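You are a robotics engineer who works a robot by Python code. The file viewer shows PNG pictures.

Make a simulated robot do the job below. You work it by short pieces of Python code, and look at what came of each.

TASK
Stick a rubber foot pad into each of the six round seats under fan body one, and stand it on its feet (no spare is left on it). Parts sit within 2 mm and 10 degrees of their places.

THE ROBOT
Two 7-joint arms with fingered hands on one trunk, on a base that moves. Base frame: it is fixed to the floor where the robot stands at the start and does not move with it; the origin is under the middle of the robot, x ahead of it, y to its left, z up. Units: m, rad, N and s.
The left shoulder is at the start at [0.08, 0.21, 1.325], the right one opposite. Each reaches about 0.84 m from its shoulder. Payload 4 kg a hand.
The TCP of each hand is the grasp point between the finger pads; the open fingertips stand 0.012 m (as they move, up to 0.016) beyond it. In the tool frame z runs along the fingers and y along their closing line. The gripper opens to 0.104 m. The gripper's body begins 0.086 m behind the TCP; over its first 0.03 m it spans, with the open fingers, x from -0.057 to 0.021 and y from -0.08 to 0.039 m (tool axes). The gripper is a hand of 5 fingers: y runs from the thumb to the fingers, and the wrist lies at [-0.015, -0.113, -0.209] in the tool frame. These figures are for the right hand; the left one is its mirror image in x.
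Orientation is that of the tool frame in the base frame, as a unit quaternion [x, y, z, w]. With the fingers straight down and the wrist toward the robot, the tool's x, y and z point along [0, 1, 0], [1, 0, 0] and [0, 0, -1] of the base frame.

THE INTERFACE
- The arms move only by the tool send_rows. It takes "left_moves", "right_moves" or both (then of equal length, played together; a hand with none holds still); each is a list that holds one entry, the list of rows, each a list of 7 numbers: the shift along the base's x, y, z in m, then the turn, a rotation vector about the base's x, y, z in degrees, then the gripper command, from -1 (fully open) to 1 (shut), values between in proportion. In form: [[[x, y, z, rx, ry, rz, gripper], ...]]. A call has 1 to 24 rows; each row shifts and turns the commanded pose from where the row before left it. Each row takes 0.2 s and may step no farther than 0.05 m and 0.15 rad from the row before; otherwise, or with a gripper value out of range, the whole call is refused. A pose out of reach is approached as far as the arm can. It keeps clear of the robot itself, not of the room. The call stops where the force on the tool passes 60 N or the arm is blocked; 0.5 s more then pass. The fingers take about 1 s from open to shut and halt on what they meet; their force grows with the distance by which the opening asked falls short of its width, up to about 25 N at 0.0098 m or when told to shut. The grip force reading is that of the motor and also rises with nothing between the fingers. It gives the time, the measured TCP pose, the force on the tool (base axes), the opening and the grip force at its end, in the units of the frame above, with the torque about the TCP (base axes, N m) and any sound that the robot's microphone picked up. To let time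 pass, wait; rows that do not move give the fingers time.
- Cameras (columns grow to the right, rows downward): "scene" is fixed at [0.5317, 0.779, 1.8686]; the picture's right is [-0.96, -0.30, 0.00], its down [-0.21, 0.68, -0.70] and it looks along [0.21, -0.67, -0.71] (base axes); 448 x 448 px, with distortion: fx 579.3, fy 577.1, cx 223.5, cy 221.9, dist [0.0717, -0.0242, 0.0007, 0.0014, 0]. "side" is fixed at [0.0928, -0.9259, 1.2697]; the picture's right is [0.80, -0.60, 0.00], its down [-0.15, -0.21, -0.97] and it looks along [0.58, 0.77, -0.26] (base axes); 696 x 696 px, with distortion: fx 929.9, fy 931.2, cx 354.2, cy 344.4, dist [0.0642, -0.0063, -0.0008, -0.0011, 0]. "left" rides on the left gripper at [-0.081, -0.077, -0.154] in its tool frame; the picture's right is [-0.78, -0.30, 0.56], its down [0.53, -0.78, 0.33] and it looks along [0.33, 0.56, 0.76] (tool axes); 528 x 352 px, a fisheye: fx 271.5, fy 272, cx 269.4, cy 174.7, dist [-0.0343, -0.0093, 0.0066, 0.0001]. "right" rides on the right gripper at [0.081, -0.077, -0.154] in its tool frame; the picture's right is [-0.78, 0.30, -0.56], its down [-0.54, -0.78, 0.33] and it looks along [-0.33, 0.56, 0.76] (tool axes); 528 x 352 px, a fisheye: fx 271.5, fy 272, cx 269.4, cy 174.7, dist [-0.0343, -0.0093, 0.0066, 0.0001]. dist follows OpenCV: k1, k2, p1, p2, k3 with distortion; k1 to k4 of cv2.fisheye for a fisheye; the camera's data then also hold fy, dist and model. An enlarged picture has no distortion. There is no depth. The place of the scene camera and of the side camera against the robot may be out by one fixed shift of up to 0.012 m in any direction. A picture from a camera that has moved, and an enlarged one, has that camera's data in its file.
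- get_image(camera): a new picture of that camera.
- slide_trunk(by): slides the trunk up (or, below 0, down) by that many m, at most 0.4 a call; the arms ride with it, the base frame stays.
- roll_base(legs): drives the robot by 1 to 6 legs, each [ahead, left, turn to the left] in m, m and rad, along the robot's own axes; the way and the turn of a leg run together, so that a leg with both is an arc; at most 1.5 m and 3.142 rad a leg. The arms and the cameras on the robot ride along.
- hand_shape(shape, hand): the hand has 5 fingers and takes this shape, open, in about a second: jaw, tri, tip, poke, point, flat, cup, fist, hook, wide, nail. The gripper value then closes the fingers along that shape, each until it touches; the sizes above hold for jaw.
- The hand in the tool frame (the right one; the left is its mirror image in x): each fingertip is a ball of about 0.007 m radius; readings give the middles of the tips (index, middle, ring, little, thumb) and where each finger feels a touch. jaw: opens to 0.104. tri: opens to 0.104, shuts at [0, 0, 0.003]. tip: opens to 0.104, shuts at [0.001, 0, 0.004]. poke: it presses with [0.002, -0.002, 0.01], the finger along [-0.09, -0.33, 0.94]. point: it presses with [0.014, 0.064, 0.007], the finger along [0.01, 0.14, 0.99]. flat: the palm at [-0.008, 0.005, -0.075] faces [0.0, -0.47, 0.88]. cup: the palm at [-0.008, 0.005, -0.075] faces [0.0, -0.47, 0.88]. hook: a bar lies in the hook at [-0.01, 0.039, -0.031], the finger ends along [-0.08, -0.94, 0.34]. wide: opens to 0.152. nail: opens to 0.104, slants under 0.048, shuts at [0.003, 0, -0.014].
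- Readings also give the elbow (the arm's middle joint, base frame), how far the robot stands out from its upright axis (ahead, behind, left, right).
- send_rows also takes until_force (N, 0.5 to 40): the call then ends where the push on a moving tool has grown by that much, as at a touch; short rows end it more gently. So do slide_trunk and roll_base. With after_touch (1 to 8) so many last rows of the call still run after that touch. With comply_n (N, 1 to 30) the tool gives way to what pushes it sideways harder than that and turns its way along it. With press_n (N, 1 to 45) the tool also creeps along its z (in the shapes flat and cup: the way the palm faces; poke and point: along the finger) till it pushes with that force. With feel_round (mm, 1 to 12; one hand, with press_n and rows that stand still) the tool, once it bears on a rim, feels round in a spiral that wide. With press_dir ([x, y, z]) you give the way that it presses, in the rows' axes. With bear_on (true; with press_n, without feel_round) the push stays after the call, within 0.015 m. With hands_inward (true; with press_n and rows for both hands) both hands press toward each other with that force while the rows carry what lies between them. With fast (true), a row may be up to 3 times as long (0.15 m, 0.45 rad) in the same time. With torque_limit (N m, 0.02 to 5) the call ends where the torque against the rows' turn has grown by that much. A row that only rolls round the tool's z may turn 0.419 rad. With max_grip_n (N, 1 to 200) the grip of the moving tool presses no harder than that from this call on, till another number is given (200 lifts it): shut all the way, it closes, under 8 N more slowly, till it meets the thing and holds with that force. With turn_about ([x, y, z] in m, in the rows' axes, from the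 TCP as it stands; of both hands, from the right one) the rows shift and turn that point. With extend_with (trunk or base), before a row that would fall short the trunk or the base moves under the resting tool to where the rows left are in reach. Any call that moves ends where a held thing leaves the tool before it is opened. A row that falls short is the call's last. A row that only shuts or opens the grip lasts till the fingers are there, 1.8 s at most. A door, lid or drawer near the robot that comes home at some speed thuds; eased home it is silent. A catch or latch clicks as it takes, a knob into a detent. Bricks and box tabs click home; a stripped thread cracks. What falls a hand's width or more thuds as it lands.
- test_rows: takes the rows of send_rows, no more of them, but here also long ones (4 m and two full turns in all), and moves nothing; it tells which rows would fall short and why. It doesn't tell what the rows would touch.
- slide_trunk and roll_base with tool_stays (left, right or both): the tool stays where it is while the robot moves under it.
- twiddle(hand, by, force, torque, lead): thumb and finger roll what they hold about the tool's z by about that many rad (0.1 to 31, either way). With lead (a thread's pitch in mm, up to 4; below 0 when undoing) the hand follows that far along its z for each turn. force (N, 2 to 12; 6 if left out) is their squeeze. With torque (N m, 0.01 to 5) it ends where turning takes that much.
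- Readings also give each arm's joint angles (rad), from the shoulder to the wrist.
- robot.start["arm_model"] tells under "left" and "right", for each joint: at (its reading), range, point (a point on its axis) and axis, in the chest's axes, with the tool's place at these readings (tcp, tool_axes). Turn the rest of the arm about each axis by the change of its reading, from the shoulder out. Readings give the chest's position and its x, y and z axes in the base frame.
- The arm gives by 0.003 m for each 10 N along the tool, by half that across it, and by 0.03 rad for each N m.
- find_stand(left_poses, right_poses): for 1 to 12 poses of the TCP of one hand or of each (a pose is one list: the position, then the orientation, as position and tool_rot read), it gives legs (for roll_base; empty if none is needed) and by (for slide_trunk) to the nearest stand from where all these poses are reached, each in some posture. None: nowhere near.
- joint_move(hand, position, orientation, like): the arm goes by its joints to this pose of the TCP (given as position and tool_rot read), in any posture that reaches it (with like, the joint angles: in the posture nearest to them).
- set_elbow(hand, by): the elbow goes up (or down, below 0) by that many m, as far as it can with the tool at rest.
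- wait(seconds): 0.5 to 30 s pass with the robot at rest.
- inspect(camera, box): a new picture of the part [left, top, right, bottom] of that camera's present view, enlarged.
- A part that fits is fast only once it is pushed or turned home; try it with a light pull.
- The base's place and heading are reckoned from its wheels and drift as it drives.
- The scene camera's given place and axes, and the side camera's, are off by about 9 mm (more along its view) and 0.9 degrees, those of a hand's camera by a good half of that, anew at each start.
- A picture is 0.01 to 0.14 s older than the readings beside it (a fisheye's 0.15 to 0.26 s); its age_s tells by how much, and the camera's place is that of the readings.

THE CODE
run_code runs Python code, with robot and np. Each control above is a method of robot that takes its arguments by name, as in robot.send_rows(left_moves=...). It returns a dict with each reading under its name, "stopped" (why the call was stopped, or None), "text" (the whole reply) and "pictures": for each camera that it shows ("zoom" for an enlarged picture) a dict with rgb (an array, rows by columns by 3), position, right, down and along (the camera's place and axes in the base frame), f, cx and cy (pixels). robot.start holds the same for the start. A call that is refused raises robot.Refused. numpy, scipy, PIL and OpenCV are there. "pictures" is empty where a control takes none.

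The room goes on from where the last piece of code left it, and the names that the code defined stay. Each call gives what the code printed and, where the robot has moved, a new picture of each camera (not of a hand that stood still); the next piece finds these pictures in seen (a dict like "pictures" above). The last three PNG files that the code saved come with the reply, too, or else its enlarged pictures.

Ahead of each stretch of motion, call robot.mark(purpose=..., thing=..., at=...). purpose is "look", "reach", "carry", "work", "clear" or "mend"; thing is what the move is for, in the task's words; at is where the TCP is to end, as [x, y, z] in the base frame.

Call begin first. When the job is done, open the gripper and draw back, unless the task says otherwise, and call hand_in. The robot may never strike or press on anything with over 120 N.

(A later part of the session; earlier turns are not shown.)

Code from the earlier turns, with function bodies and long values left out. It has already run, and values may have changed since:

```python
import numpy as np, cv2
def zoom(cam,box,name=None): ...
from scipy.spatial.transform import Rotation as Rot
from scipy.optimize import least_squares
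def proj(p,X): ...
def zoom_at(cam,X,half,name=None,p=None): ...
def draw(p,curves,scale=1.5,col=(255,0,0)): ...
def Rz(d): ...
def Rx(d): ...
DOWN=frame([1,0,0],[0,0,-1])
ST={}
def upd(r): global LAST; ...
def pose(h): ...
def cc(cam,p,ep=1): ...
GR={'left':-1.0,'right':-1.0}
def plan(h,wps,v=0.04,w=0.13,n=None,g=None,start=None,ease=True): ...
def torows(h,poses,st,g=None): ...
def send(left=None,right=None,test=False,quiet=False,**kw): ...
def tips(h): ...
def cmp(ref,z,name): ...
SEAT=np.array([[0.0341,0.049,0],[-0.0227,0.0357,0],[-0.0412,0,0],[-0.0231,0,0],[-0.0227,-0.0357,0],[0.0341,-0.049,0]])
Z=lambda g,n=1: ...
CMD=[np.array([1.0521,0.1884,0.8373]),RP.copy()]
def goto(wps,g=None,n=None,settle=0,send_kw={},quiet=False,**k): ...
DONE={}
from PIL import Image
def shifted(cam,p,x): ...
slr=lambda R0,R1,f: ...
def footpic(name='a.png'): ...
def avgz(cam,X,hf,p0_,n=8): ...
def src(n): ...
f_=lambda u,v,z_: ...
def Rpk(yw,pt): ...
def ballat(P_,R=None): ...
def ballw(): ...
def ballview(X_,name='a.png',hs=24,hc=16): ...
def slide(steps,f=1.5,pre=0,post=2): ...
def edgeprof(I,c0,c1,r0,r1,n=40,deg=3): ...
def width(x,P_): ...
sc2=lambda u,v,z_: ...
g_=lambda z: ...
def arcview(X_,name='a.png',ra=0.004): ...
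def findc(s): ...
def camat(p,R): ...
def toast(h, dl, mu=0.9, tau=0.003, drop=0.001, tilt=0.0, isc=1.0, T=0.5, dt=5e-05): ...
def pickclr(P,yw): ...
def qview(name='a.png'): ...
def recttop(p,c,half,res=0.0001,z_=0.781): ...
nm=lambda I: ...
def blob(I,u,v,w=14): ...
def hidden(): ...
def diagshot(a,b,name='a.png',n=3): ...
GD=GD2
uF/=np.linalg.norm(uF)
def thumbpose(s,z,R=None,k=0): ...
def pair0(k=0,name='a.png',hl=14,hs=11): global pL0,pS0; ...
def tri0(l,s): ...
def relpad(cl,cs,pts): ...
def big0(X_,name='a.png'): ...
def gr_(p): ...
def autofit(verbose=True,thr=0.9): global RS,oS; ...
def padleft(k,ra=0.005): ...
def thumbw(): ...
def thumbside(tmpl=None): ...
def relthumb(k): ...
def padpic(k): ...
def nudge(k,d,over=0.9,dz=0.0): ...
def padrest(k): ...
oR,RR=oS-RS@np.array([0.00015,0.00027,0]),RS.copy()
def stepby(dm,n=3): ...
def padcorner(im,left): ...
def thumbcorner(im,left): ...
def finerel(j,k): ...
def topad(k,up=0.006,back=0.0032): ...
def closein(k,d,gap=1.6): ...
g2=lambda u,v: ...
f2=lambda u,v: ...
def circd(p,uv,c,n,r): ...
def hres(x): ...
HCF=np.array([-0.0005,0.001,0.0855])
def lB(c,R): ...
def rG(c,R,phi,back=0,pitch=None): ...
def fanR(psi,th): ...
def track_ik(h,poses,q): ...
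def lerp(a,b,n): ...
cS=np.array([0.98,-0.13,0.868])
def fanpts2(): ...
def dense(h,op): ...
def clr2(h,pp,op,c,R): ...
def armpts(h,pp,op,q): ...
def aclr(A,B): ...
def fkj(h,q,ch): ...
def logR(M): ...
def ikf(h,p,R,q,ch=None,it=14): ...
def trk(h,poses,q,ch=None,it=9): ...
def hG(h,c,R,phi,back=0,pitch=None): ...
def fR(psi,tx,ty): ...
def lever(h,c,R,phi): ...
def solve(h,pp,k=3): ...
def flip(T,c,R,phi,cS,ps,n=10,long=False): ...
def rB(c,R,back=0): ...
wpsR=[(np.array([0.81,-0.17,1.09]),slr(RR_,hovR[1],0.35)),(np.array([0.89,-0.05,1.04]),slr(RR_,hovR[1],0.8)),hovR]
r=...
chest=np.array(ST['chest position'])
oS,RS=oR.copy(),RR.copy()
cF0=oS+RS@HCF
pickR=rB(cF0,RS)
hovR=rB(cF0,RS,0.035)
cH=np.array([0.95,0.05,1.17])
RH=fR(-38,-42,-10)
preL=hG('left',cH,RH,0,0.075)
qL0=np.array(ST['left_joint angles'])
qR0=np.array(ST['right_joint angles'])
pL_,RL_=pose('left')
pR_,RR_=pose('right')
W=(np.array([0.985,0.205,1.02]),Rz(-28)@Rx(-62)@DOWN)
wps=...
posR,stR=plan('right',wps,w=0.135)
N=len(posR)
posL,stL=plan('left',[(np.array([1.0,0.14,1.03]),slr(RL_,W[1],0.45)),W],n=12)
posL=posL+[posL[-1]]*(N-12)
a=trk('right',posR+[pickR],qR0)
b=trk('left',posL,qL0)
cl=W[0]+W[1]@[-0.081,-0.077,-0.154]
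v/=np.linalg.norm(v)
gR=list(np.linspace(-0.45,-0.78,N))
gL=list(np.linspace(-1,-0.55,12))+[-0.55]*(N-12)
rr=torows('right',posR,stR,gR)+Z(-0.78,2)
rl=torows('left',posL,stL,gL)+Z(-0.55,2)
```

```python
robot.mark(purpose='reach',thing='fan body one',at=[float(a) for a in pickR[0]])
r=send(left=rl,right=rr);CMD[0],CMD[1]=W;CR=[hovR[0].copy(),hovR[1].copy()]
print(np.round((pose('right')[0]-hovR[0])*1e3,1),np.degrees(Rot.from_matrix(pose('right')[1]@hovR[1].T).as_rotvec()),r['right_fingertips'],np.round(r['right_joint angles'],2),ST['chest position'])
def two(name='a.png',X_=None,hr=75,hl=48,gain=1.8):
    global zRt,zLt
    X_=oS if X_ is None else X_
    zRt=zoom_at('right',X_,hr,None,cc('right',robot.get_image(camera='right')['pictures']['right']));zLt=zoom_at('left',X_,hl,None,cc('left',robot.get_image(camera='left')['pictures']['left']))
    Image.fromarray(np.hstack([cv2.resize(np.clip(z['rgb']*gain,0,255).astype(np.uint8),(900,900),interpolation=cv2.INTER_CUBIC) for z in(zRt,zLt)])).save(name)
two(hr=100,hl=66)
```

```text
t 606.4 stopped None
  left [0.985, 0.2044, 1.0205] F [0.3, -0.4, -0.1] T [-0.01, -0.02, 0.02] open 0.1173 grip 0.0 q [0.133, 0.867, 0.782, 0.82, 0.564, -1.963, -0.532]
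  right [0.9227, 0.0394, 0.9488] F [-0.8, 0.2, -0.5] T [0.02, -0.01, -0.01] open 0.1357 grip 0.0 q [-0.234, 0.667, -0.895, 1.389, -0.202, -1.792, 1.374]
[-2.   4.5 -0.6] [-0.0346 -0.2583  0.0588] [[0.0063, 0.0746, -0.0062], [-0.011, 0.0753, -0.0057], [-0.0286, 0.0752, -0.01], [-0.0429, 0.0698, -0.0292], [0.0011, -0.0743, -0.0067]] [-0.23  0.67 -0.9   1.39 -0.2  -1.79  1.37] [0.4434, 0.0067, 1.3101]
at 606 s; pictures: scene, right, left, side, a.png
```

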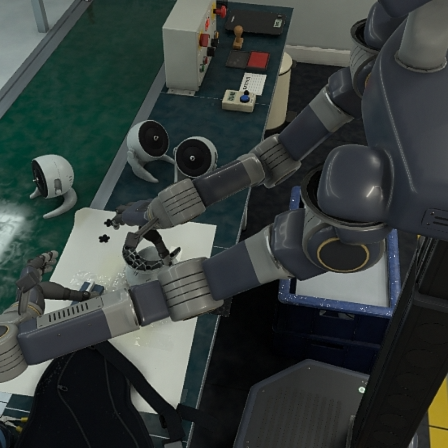

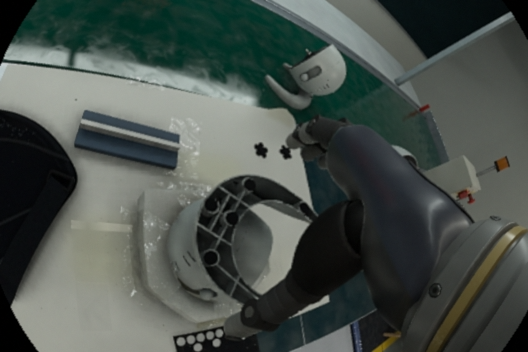

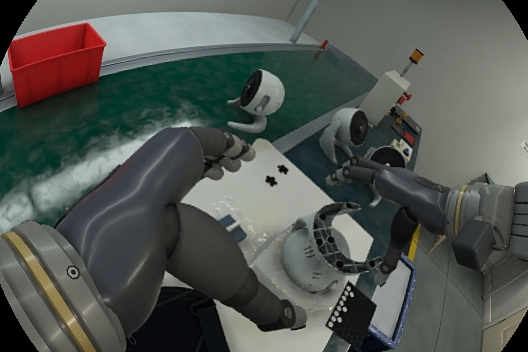

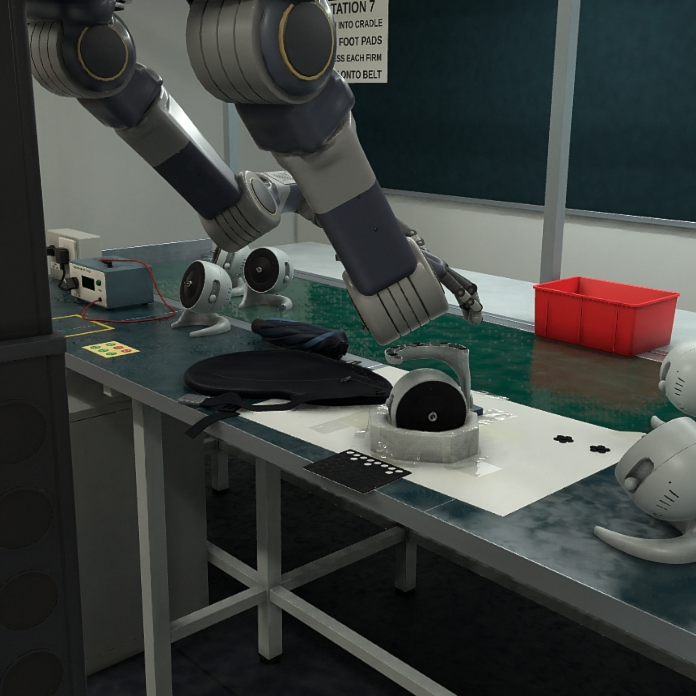

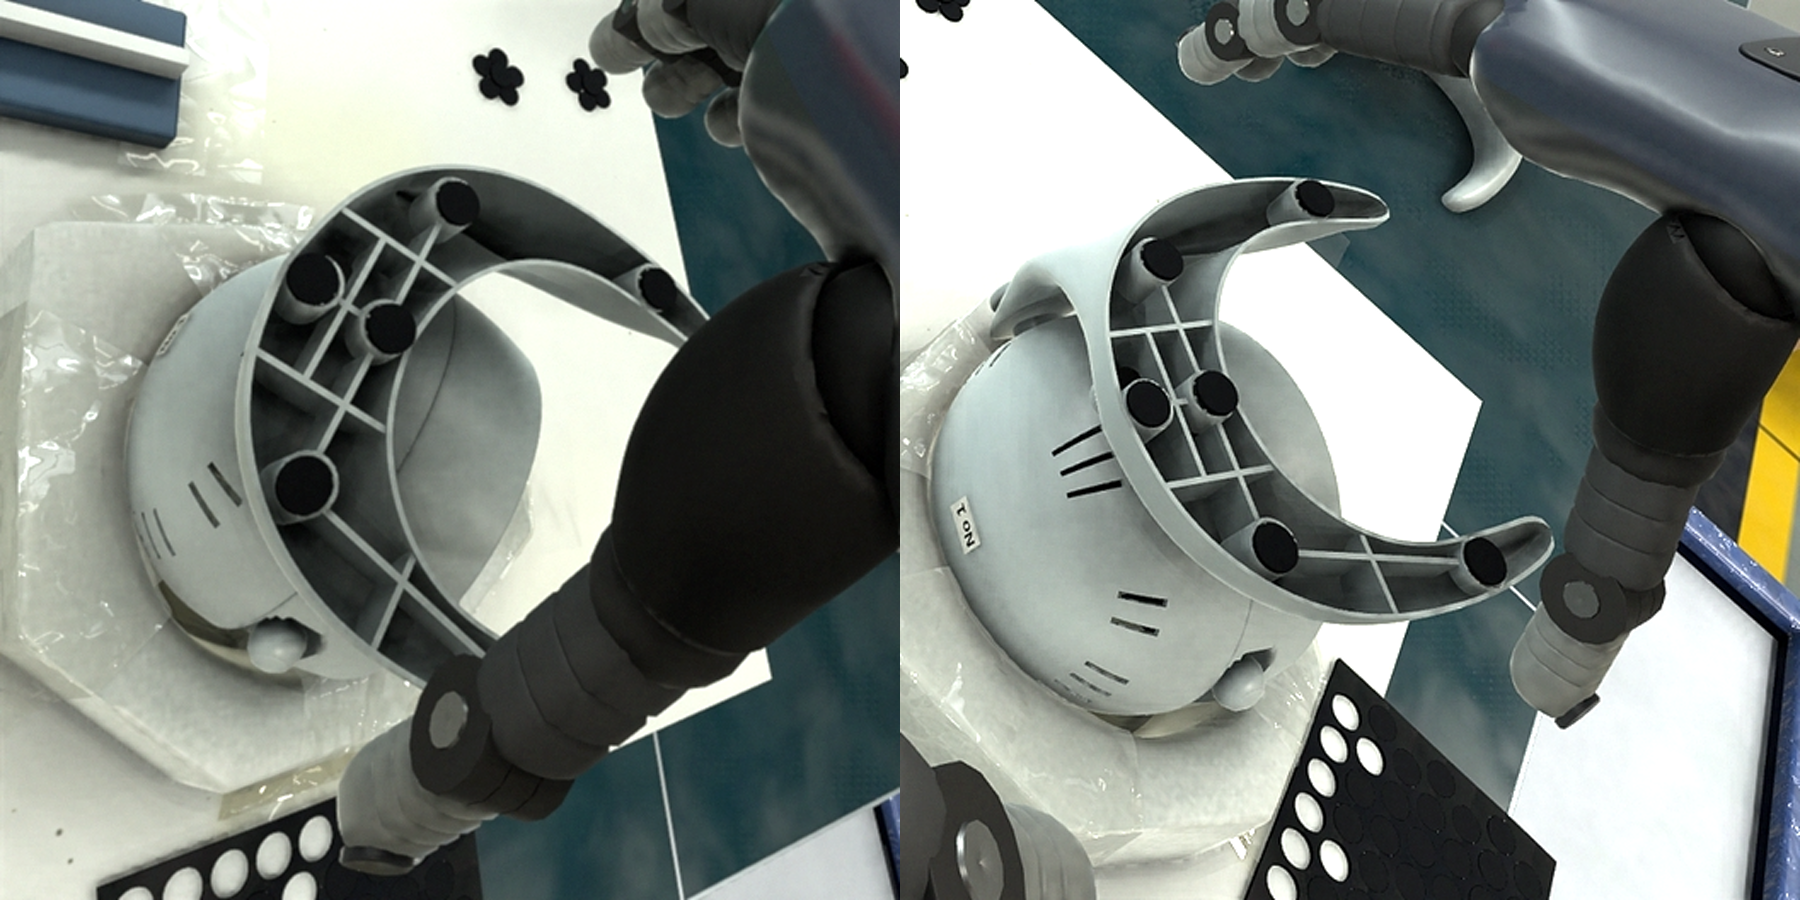

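```python
k9_=528/900;h9=lambda u,v:(np.array([u,v])+.5)*k9_-.5
def regcam(cam,z,ob,o=None,R=None):
    o=oS if o is None else o;R=RS if R is None else R;p=cc(cam,z)
    s=least_squares(lambda x:np.concatenate([(proj(shifted(cam,p,x),o+R@(SEAT[k]+DONE[k]+[0,0,-0.0005]))[0]-uv)/0.8 for k,uv in ob]+[x[:3]/0.004,x[3:]/0.01]),np.zeros(6),x_scale=[.001]*3+[.01]*3)
    print(cam,'res',np.round(s.fun[:-6],1),'x',np.round(s.x*1e3,1));return shifted(cam,p,s.x),s.x
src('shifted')
pr,xr=regcam('right',zRt,[(4,h9(456,202)),(2,h9(313,277)),(3,h9(389,327)),(1,h9(304,486)),(5,h9(658,288))])
pl,xl=regcam('left',zLt,[(5,h9(415,198)),(4,h9(262,259)),(3,h9(314,393)),(2,h9(249,403)),(1,h9(376,547)),(0,h9(586,561))])
T_=tips('right');print('reading',np.round((T_-oS)@RS*1e3,1).tolist())
for nm,a,b in(('thumb',(385,815),(655,675)),('index',(619,42),(305,52))):
    s=least_squares(lambda X_:np.r_[proj(pr,X_)[0]-h9(*a),proj(pl,X_)[0]-h9(*b)],T_[4 if nm=='thumb' else 0],x_scale=.001);print(nm,np.round(RS.T@(s.x-oS)*1e3,1),np.round(s.fun,1))
def balls(p,C,r=0.007):
    out=[]
    for c in C:
        d=(c-p['position'])/np.linalg.norm(c-p['position']);e1=np.cross(d,[0,0,1]);e1/=np.linalg.norm(e1);e2=np.cross(d,e1);out.append(c+r*np.array([np.cos(u)*e1+np.sin(u)*e2 for u in np.linspace(0,6.28,24)]))
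    return out
def br(p,g=1.8): q=dict(p);q['rgb']=np.clip(p['rgb']*g,0,255).astype(np.uint8);return q
zs=zoom('side',[378,285,498,405]);ps2=cc('side',zs)
Image.fromarray(np.hstack([draw(br(p),balls(p,T_),800/p['rgb'].shape[0])[:800,:800] for p in(cc('right',zRt),pl,ps2)])).resize((1950,650)).save('a.png')
```

```text
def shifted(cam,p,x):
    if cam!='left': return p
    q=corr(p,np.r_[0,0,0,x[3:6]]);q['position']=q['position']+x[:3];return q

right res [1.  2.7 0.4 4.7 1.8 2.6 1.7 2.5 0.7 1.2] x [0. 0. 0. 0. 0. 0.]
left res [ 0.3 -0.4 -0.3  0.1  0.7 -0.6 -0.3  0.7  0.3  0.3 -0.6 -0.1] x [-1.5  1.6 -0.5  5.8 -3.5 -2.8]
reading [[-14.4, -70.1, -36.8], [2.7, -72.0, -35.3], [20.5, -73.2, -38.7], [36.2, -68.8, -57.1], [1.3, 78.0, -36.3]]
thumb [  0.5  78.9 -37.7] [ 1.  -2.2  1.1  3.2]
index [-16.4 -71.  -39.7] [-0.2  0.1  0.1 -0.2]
at 606 s; pictures: a.png
```

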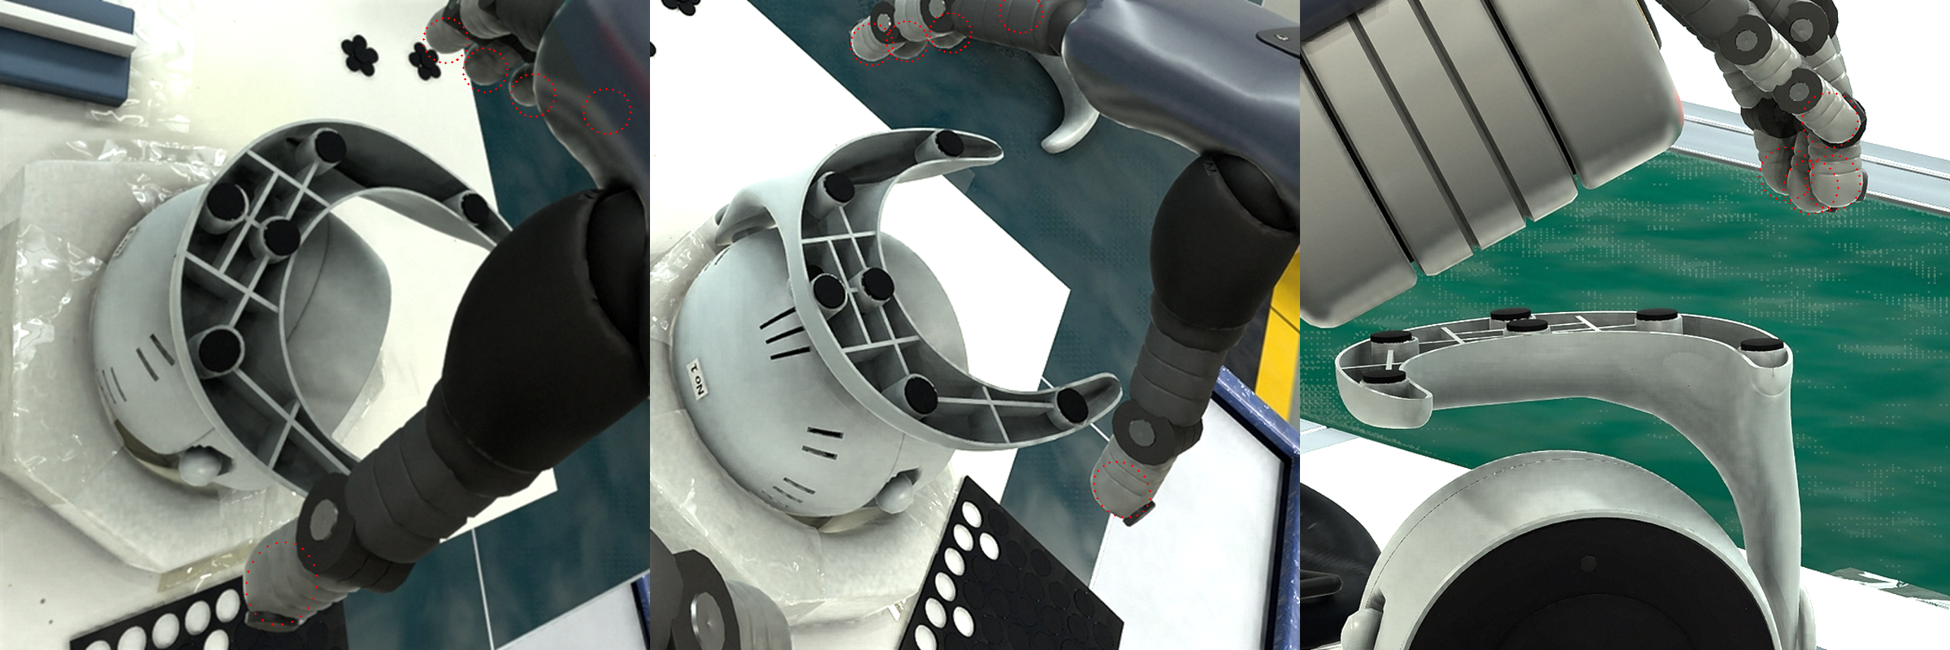

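```python
def gotoR(wps,g=None,n=None,settle=0,send_kw={},quiet=True,**k):
    poses,st=plan('right',wps,start=(CR[0],CR[1]),n=n,**k)
    rows=torows('right',poses,st,g);rows+=Z(rows[-1][6],settle)
    r=send(right=rows,quiet=quiet,**send_kw)
    if r['stopped']: CR[0],CR[1]=pose('right')
    else: CR[0],CR[1]=np.array(wps[-1][0],float),wps[-1][1]
    return r
corrR=RS@np.array([0.001,-0.002,0.0005])
r=gotoR([(pickR[0]+corrR,pickR[1])],g=list(np.linspace(-0.78,-0.69,5)),n=5,settle=2)
print(r['stopped'],r['right_wrist_force'],r['right_opening'],r.get('right_touch'));T_=tips('right');print('reading',np.round((T_-oS)@RS*1e3,1).tolist())
def view3(name='a.png',X_=None,hr=100,hl=62,box=[372,305,492,425],ov=True):
    global zRt,zLt,zs
    two(None if False else 'c0.png',X_,hr,hl) if False else None
    X_=oS if X_ is None else X_
    zRt=zoom_at('right',X_,hr,None,cc('right',robot.get_image(camera='right')['pictures']['right']));zLt=zoom_at('left',X_,hl,None,cc('left',robot.get_image(camera='left')['pictures']['left']));zs=zoom('side',box)
    T_=tips('right');P_=(cc('right',zRt),shifted('left',cc('left',zLt),xl),cc('side',zs))
    I=[draw(br(p),balls(p,T_) if ov else [],900/p['rgb'].shape[0])[:900,:900] for p in P_]
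    Image.fromarray(np.hstack(I[:2])).save(name);Image.fromarray(I[2]).save('b.png')
view3()
```

```text
None [-0.4, 0.4, 0.9] 0.1271 None
reading [[-10.9, -68.7, 0.0], [5.9, -72.6, 0.8], [23.6, -72.1, -1.4], [39.5, -70.3, -18.9], [4.4, 69.9, 1.1]]
at 608 s; pictures: scene, right, side, a.png, b.png
```

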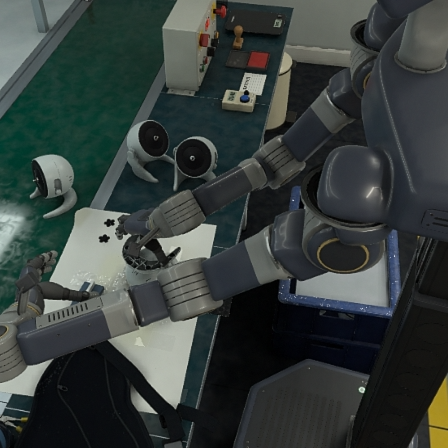

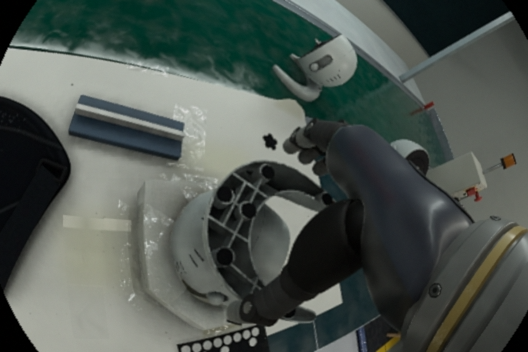

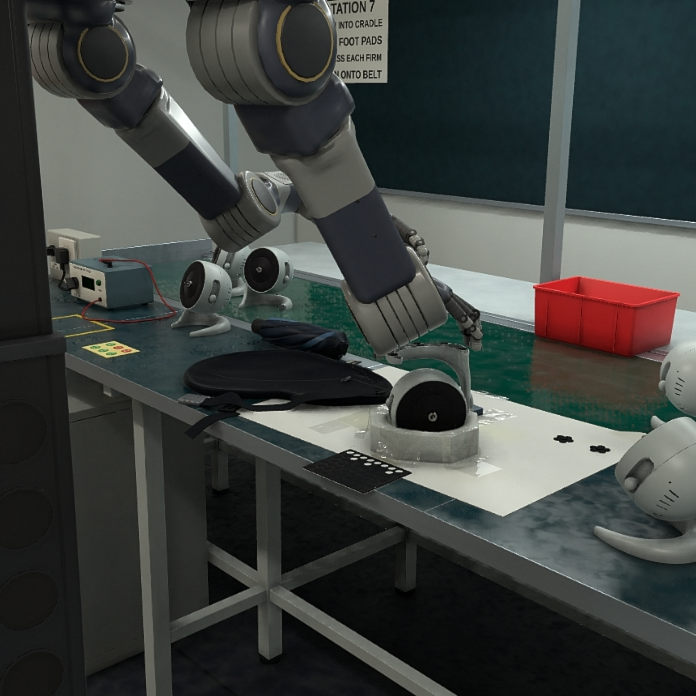

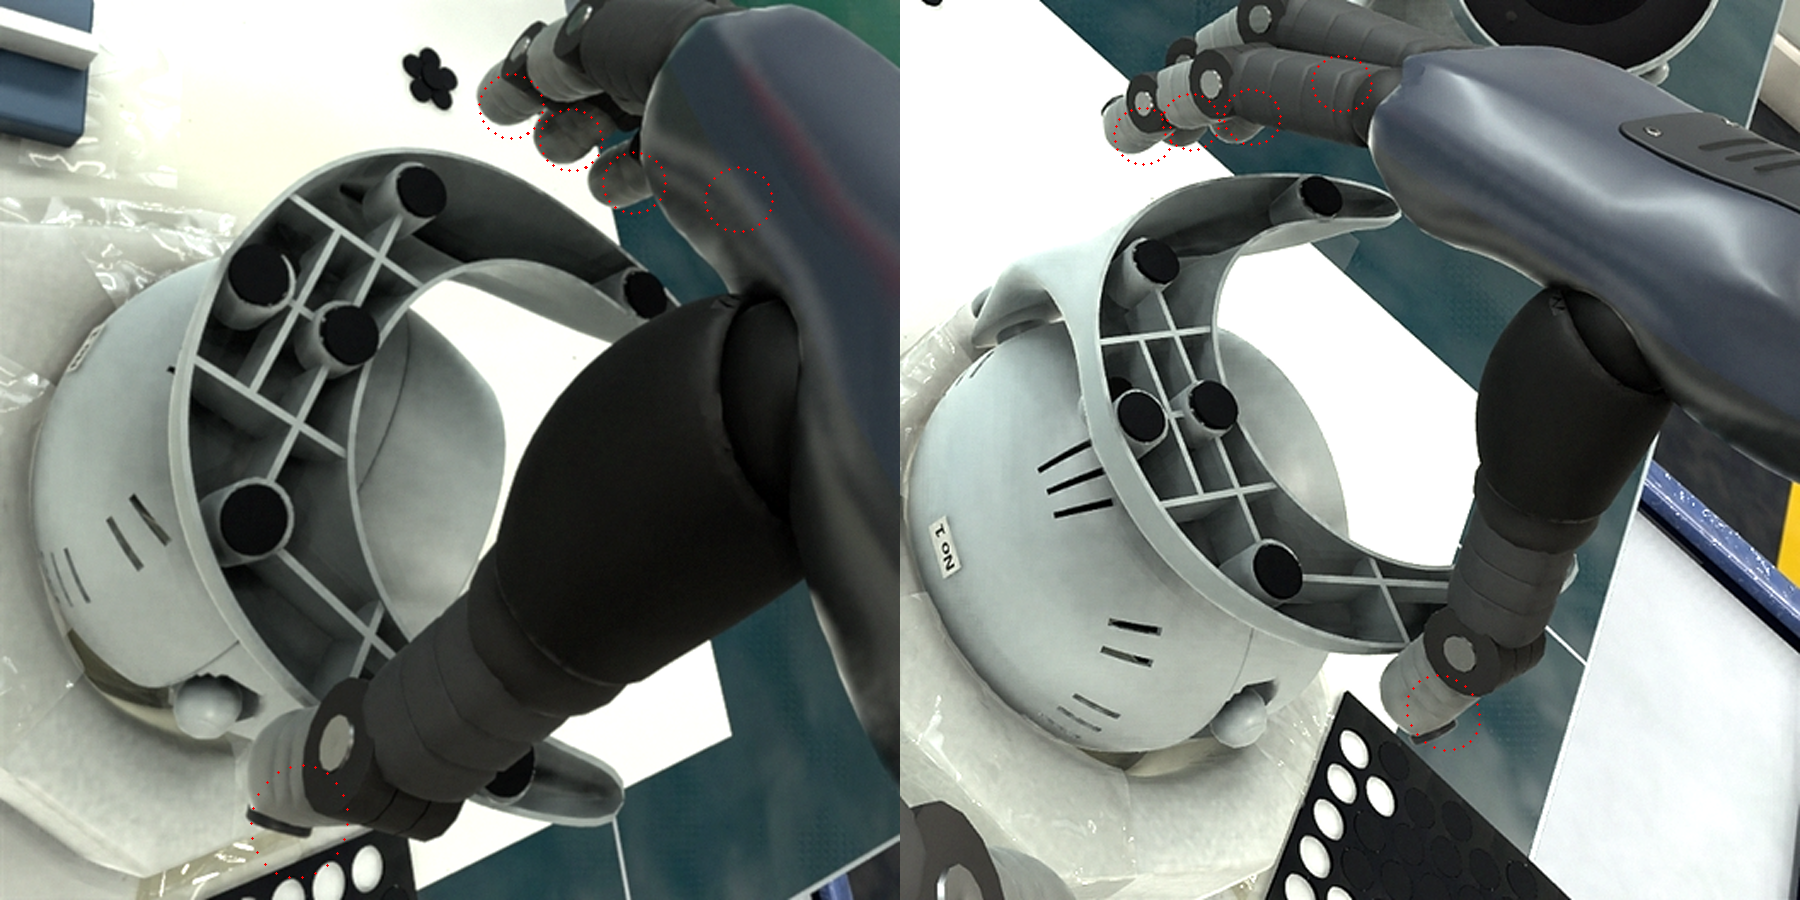

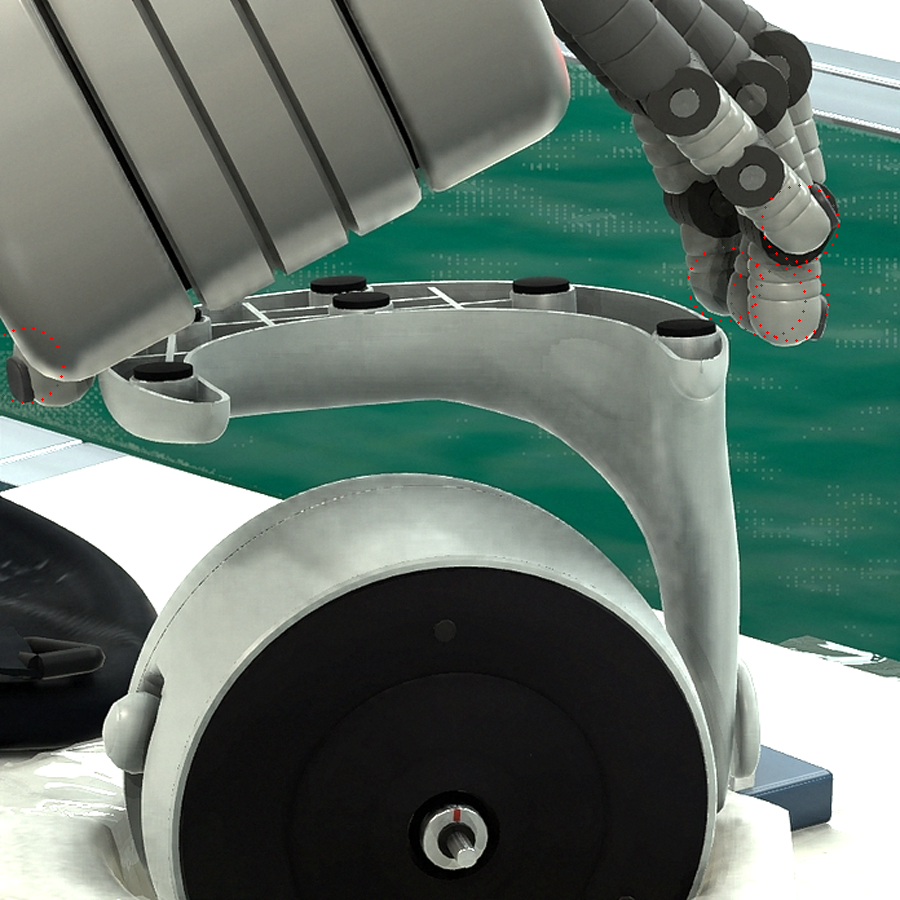

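```python
GF=1-2*0.101/0.152
r=gotoR([(CR[0]+RS@np.array([-0.0015,0.0022,0.003]),CR[1])],g=[-0.68,-0.64],n=2)
r=send(right=[[0]*6+[-0.55],[0]*6+[-0.45],[0]*6+[GF]]+Z(GF,2),quiet=True,max_grip_n=200)
def repR(r):
    p,R=pose('right');print(r['stopped'],'F',np.round(r.get('right_mean force',r['right_wrist_force']),1),'T tool',np.round(R.T@np.array(r['right_ft_torque']),2),'open',r['right_opening'],'grip',r['right_grip_force'])
    print(' touch (tool)',r.get('right_touch'));print(' tips',np.round(np.array(r['right_fingertips'])*1e3,1).tolist())
repR(r);T_=tips('right');print('in foot',np.round((T_-oS)@RS*1e3,1).tolist());view3(ov=False)
```

```text
None F [-2.2  0.9  2.3] T tool [ 0.24  0.03 -0.04] open 0.1017 grip 7.7
 touch (tool) [[0.0044, 0.055, -0.0003], [-0.0119, 0.0582, 0.0022], [-0.0275, 0.0589, -0.0015], None, [-0.0001, -0.0523, -0.0042]]
 tips [[6.5, 60.8, 1.3], [-10.8, 64.7, 1.0], [-28.8, 63.3, -0.8], [-43.2, 55.8, -19.1], [0.9, -57.6, 2.0]]
in foot [[-15.0, -55.0, 5.5], [2.0, -60.1, 6.1], [20.1, -60.0, 5.3], [36.0, -53.7, -12.2], [-0.9, 62.7, 6.2]]
at 611 s; pictures: scene, right, side, a.png, b.png
```

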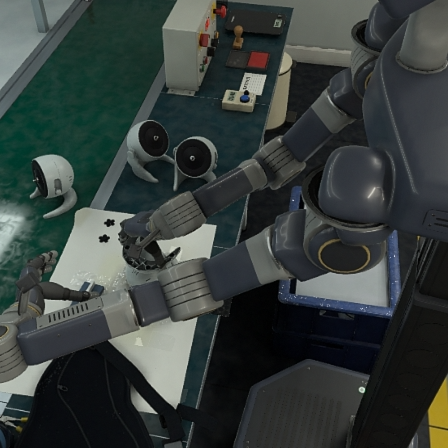

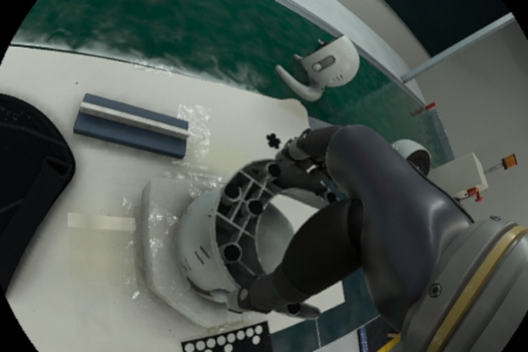

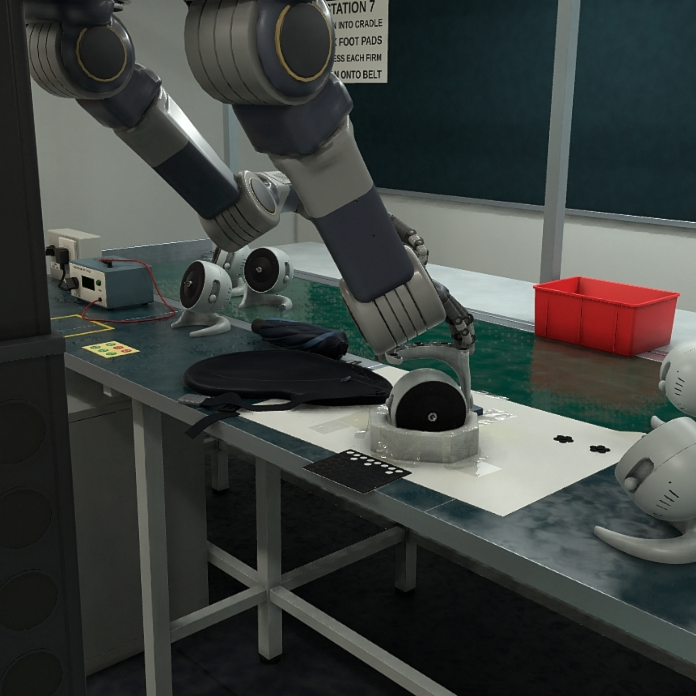

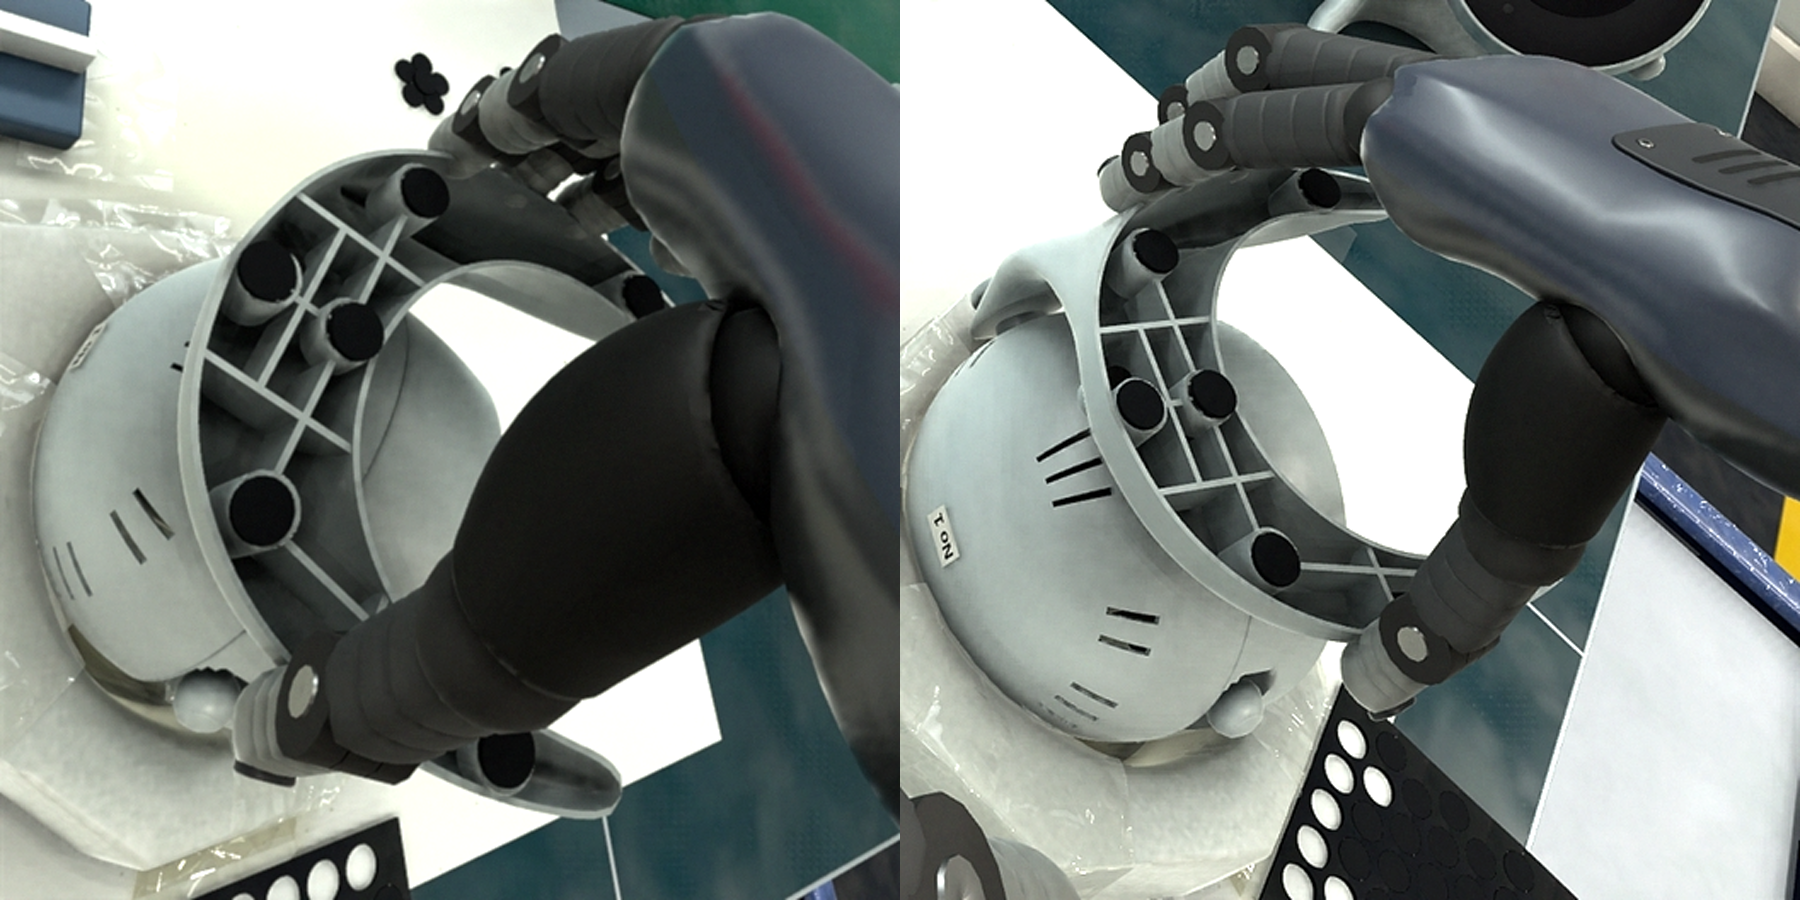

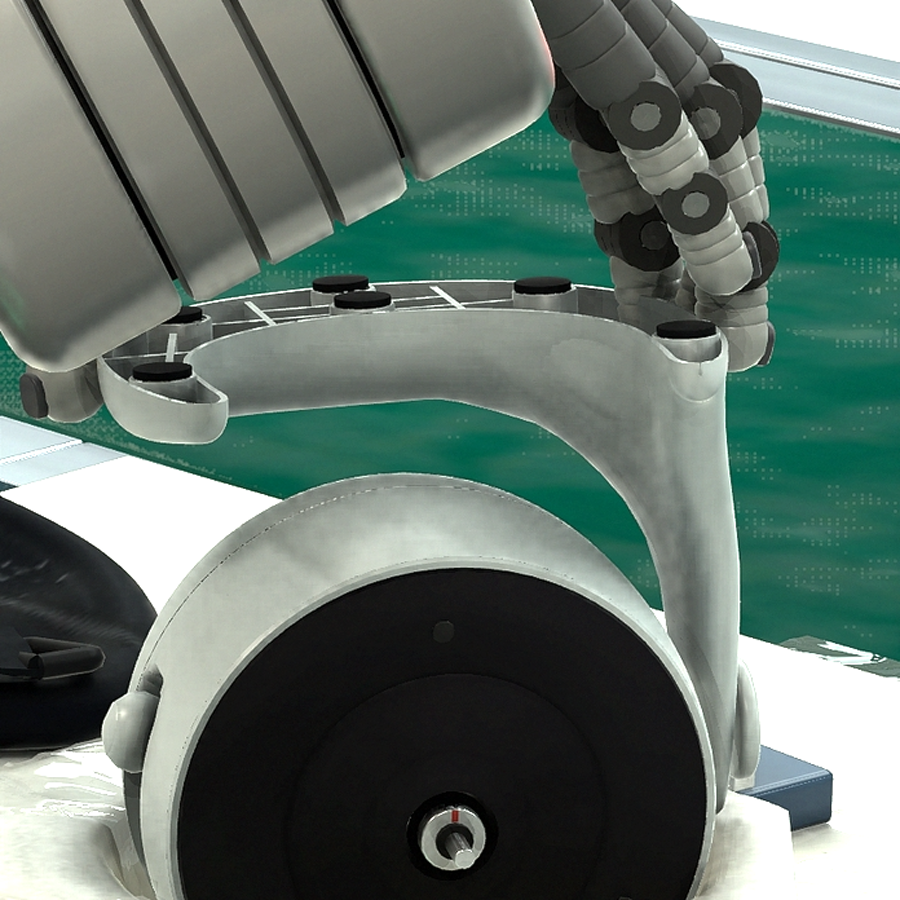

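```python
GF=1-2*0.093/0.152
r=send(right=Z(GF,3),quiet=True);repR(r);T_=tips('right');print('in foot',np.round((T_-oS)@RS*1e3,1).tolist())
def rawR(box=[170,110,350,290]): return zoom('right',box)
refR=rawR()
if r['right_grip_force']>15 and not (r.get('right_touch') or [0]*5)[3]:
    robot.mark(purpose='carry',thing='fan body one',at=[float(a) for a in rB(cH,RH)[0]])
    r=gotoR([(CR[0]+[0,0,0.012],CR[1])],n=4,settle=3);repR(r)
    z_=rawR();cmp(refR,z_,'c.png')
view3(ov=False)
```

```text
None F [-3.3  1.8  4.8] T tool [0.31 0.03 0.  ] open 0.1017 grip 22.4
 touch (tool) [[0.0051, 0.0563, -0.0005], [-0.0109, 0.0604, 0.0021], [-0.0275, 0.0587, -0.0015], None, [0.0008, -0.0513, -0.0035]]
 tips [[6.5, 60.8, 1.3], [-10.8, 64.7, 1.0], [-27.2, 63.4, -1.5], [-43.2, 55.8, -19.1], [-0.5, -57.1, 2.3]]
in foot [[-15.3, -54.8, 5.6], [1.6, -59.9, 6.2], [18.2, -59.8, 4.6], [35.6, -53.5, -12.1], [0.1, 62.3, 6.8]]
None F [-1.7  1.5  8.2] T tool [-0.53 -0.02 -0.  ] open 0.0904 grip 2.0
 touch (tool) [[0.0067, 0.0505, 0.0084], [-0.0065, 0.0499, 0.0111], None, None, [-0.0021, -0.0432, -0.0028]]
 tips [[5.8, 52.3, 3.9], [-10.5, 48.7, 2.8], [-26.4, 56.4, 0.0], [-42.8, 46.9, -14.3], [1.8, -51.5, 4.5]]
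at 614 s; pictures: scene, right, side, c.png, a.png, b.png
```

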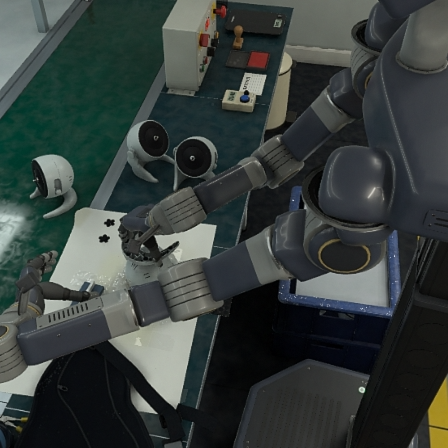

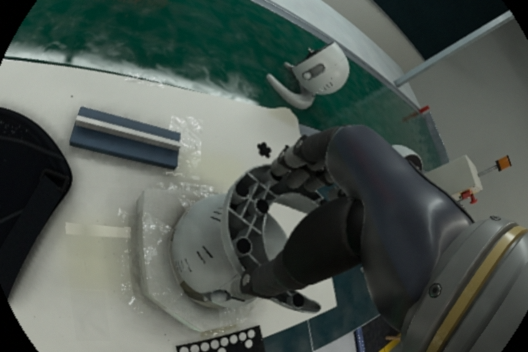

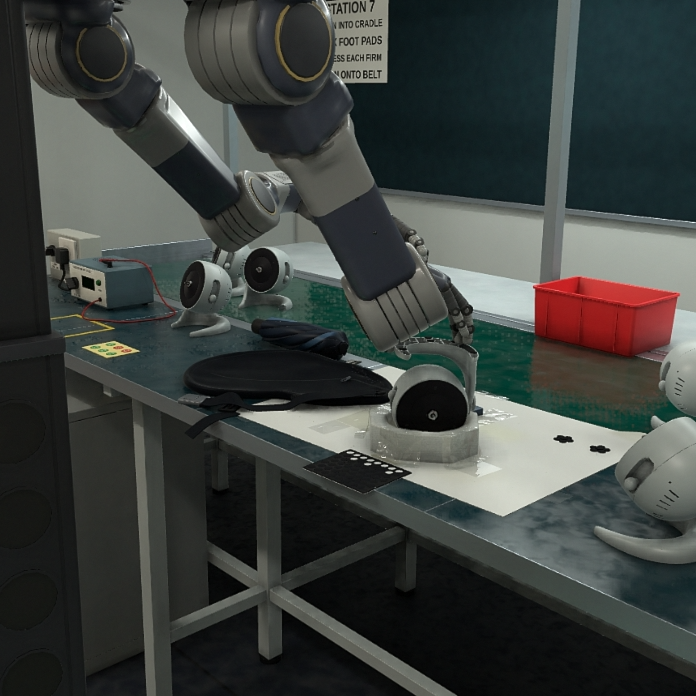

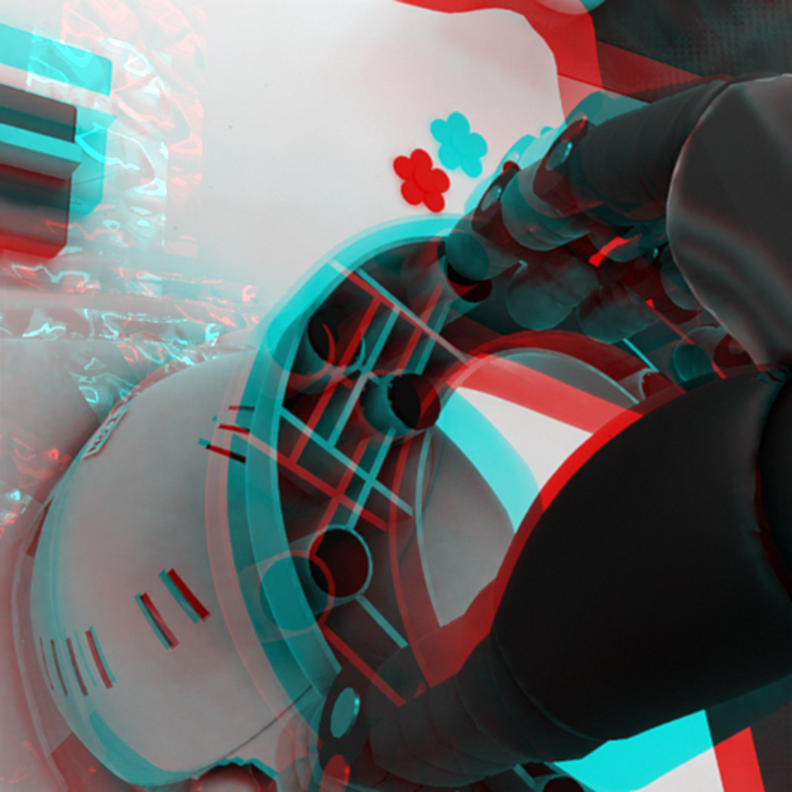

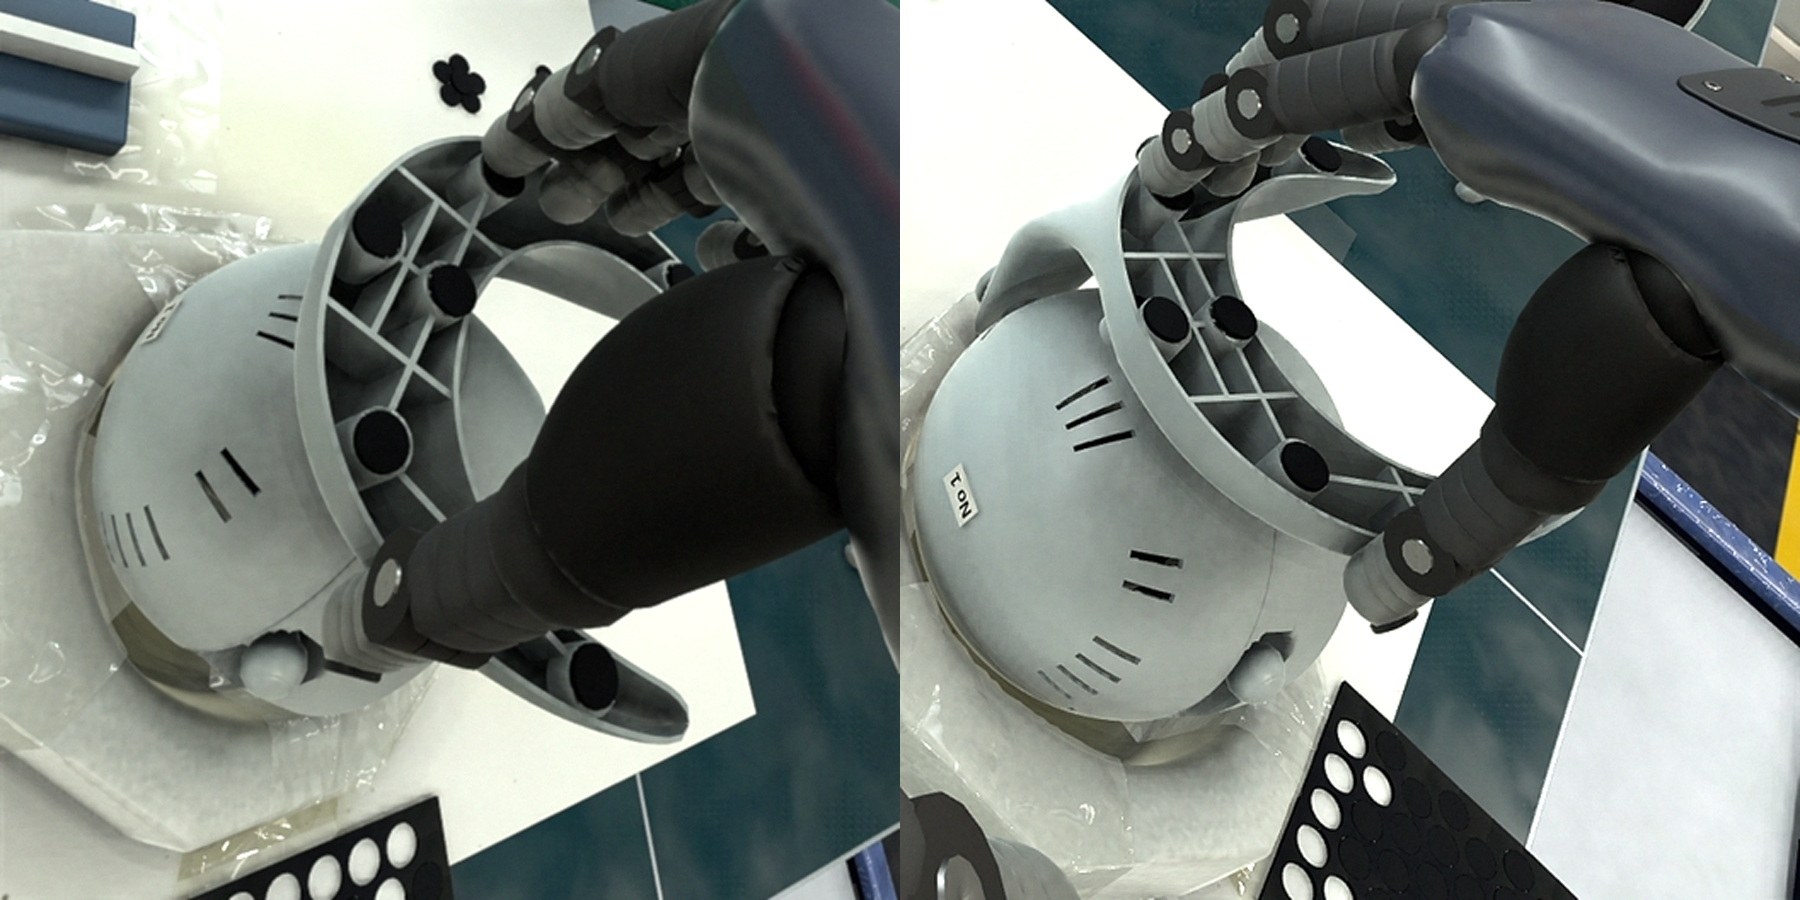

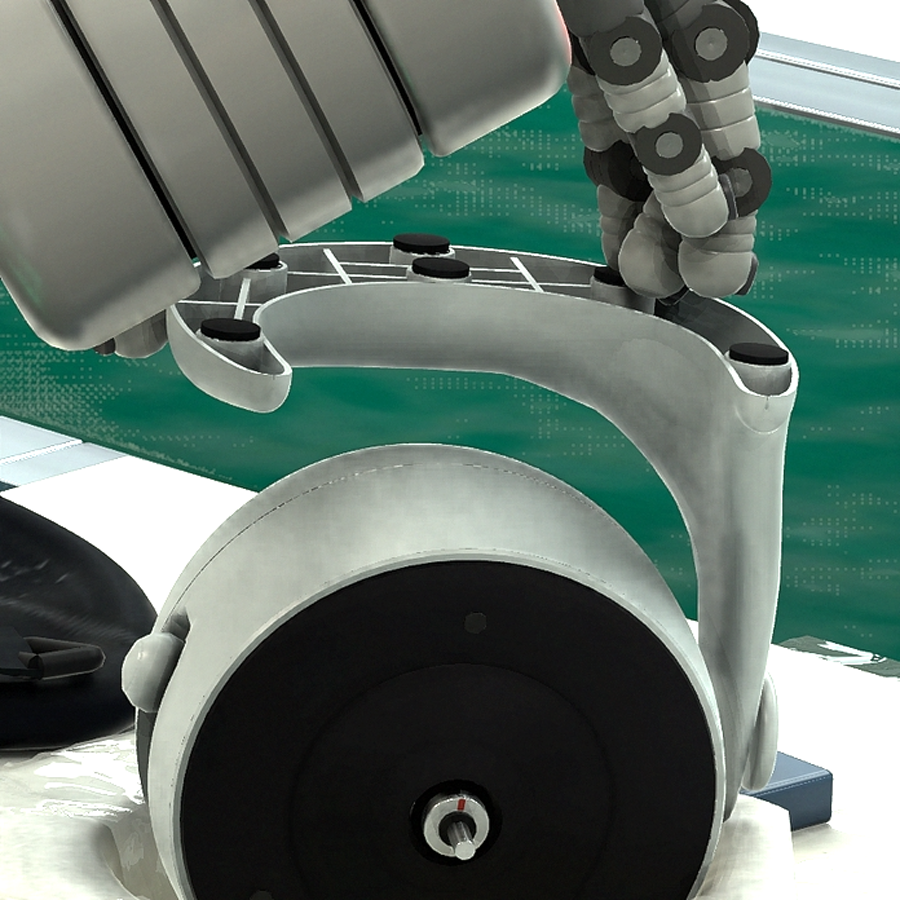

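```python
z1=zoom('side',[440,318,490,368]);z2=zoom('side',[378,318,428,368])
Image.fromarray(np.hstack([cv2.resize(np.clip(255*(z['rgb']/255*1.9)**0.75,0,255).astype(np.uint8),(900,900),interpolation=cv2.INTER_CUBIC) for z in(z2,z1)])).save('a.png')
rawr=cc('right',robot.get_image(camera='right')['pictures']['right']);rawl=cc('left',robot.get_image(camera='left')['pictures']['left'])
Xi=tips('right')[0]
I=[]
for cam,raw in(('right',rawr),('left',rawl)):
    z=avgz(cam,Xi,20 if cam=='right' else 15,raw,6);I.append(cv2.resize(np.clip(255*(z/255*2.6)**0.75,0,255).astype(np.uint8),(900,900),interpolation=cv2.INTER_CUBIC))
Image.fromarray(np.hstack(I)).save('b.png')
zc2=zoom('scene',[112,212,192,292]);Image.fromarray(cv2.resize(np.clip(zc2['rgb']*1.7,0,255).astype(np.uint8),None,fx=2.2,fy=2.2,interpolation=cv2.INTER_CUBIC)).save('c.png')
```

```text
at 614 s; pictures: a.png, b.png, c.png
```

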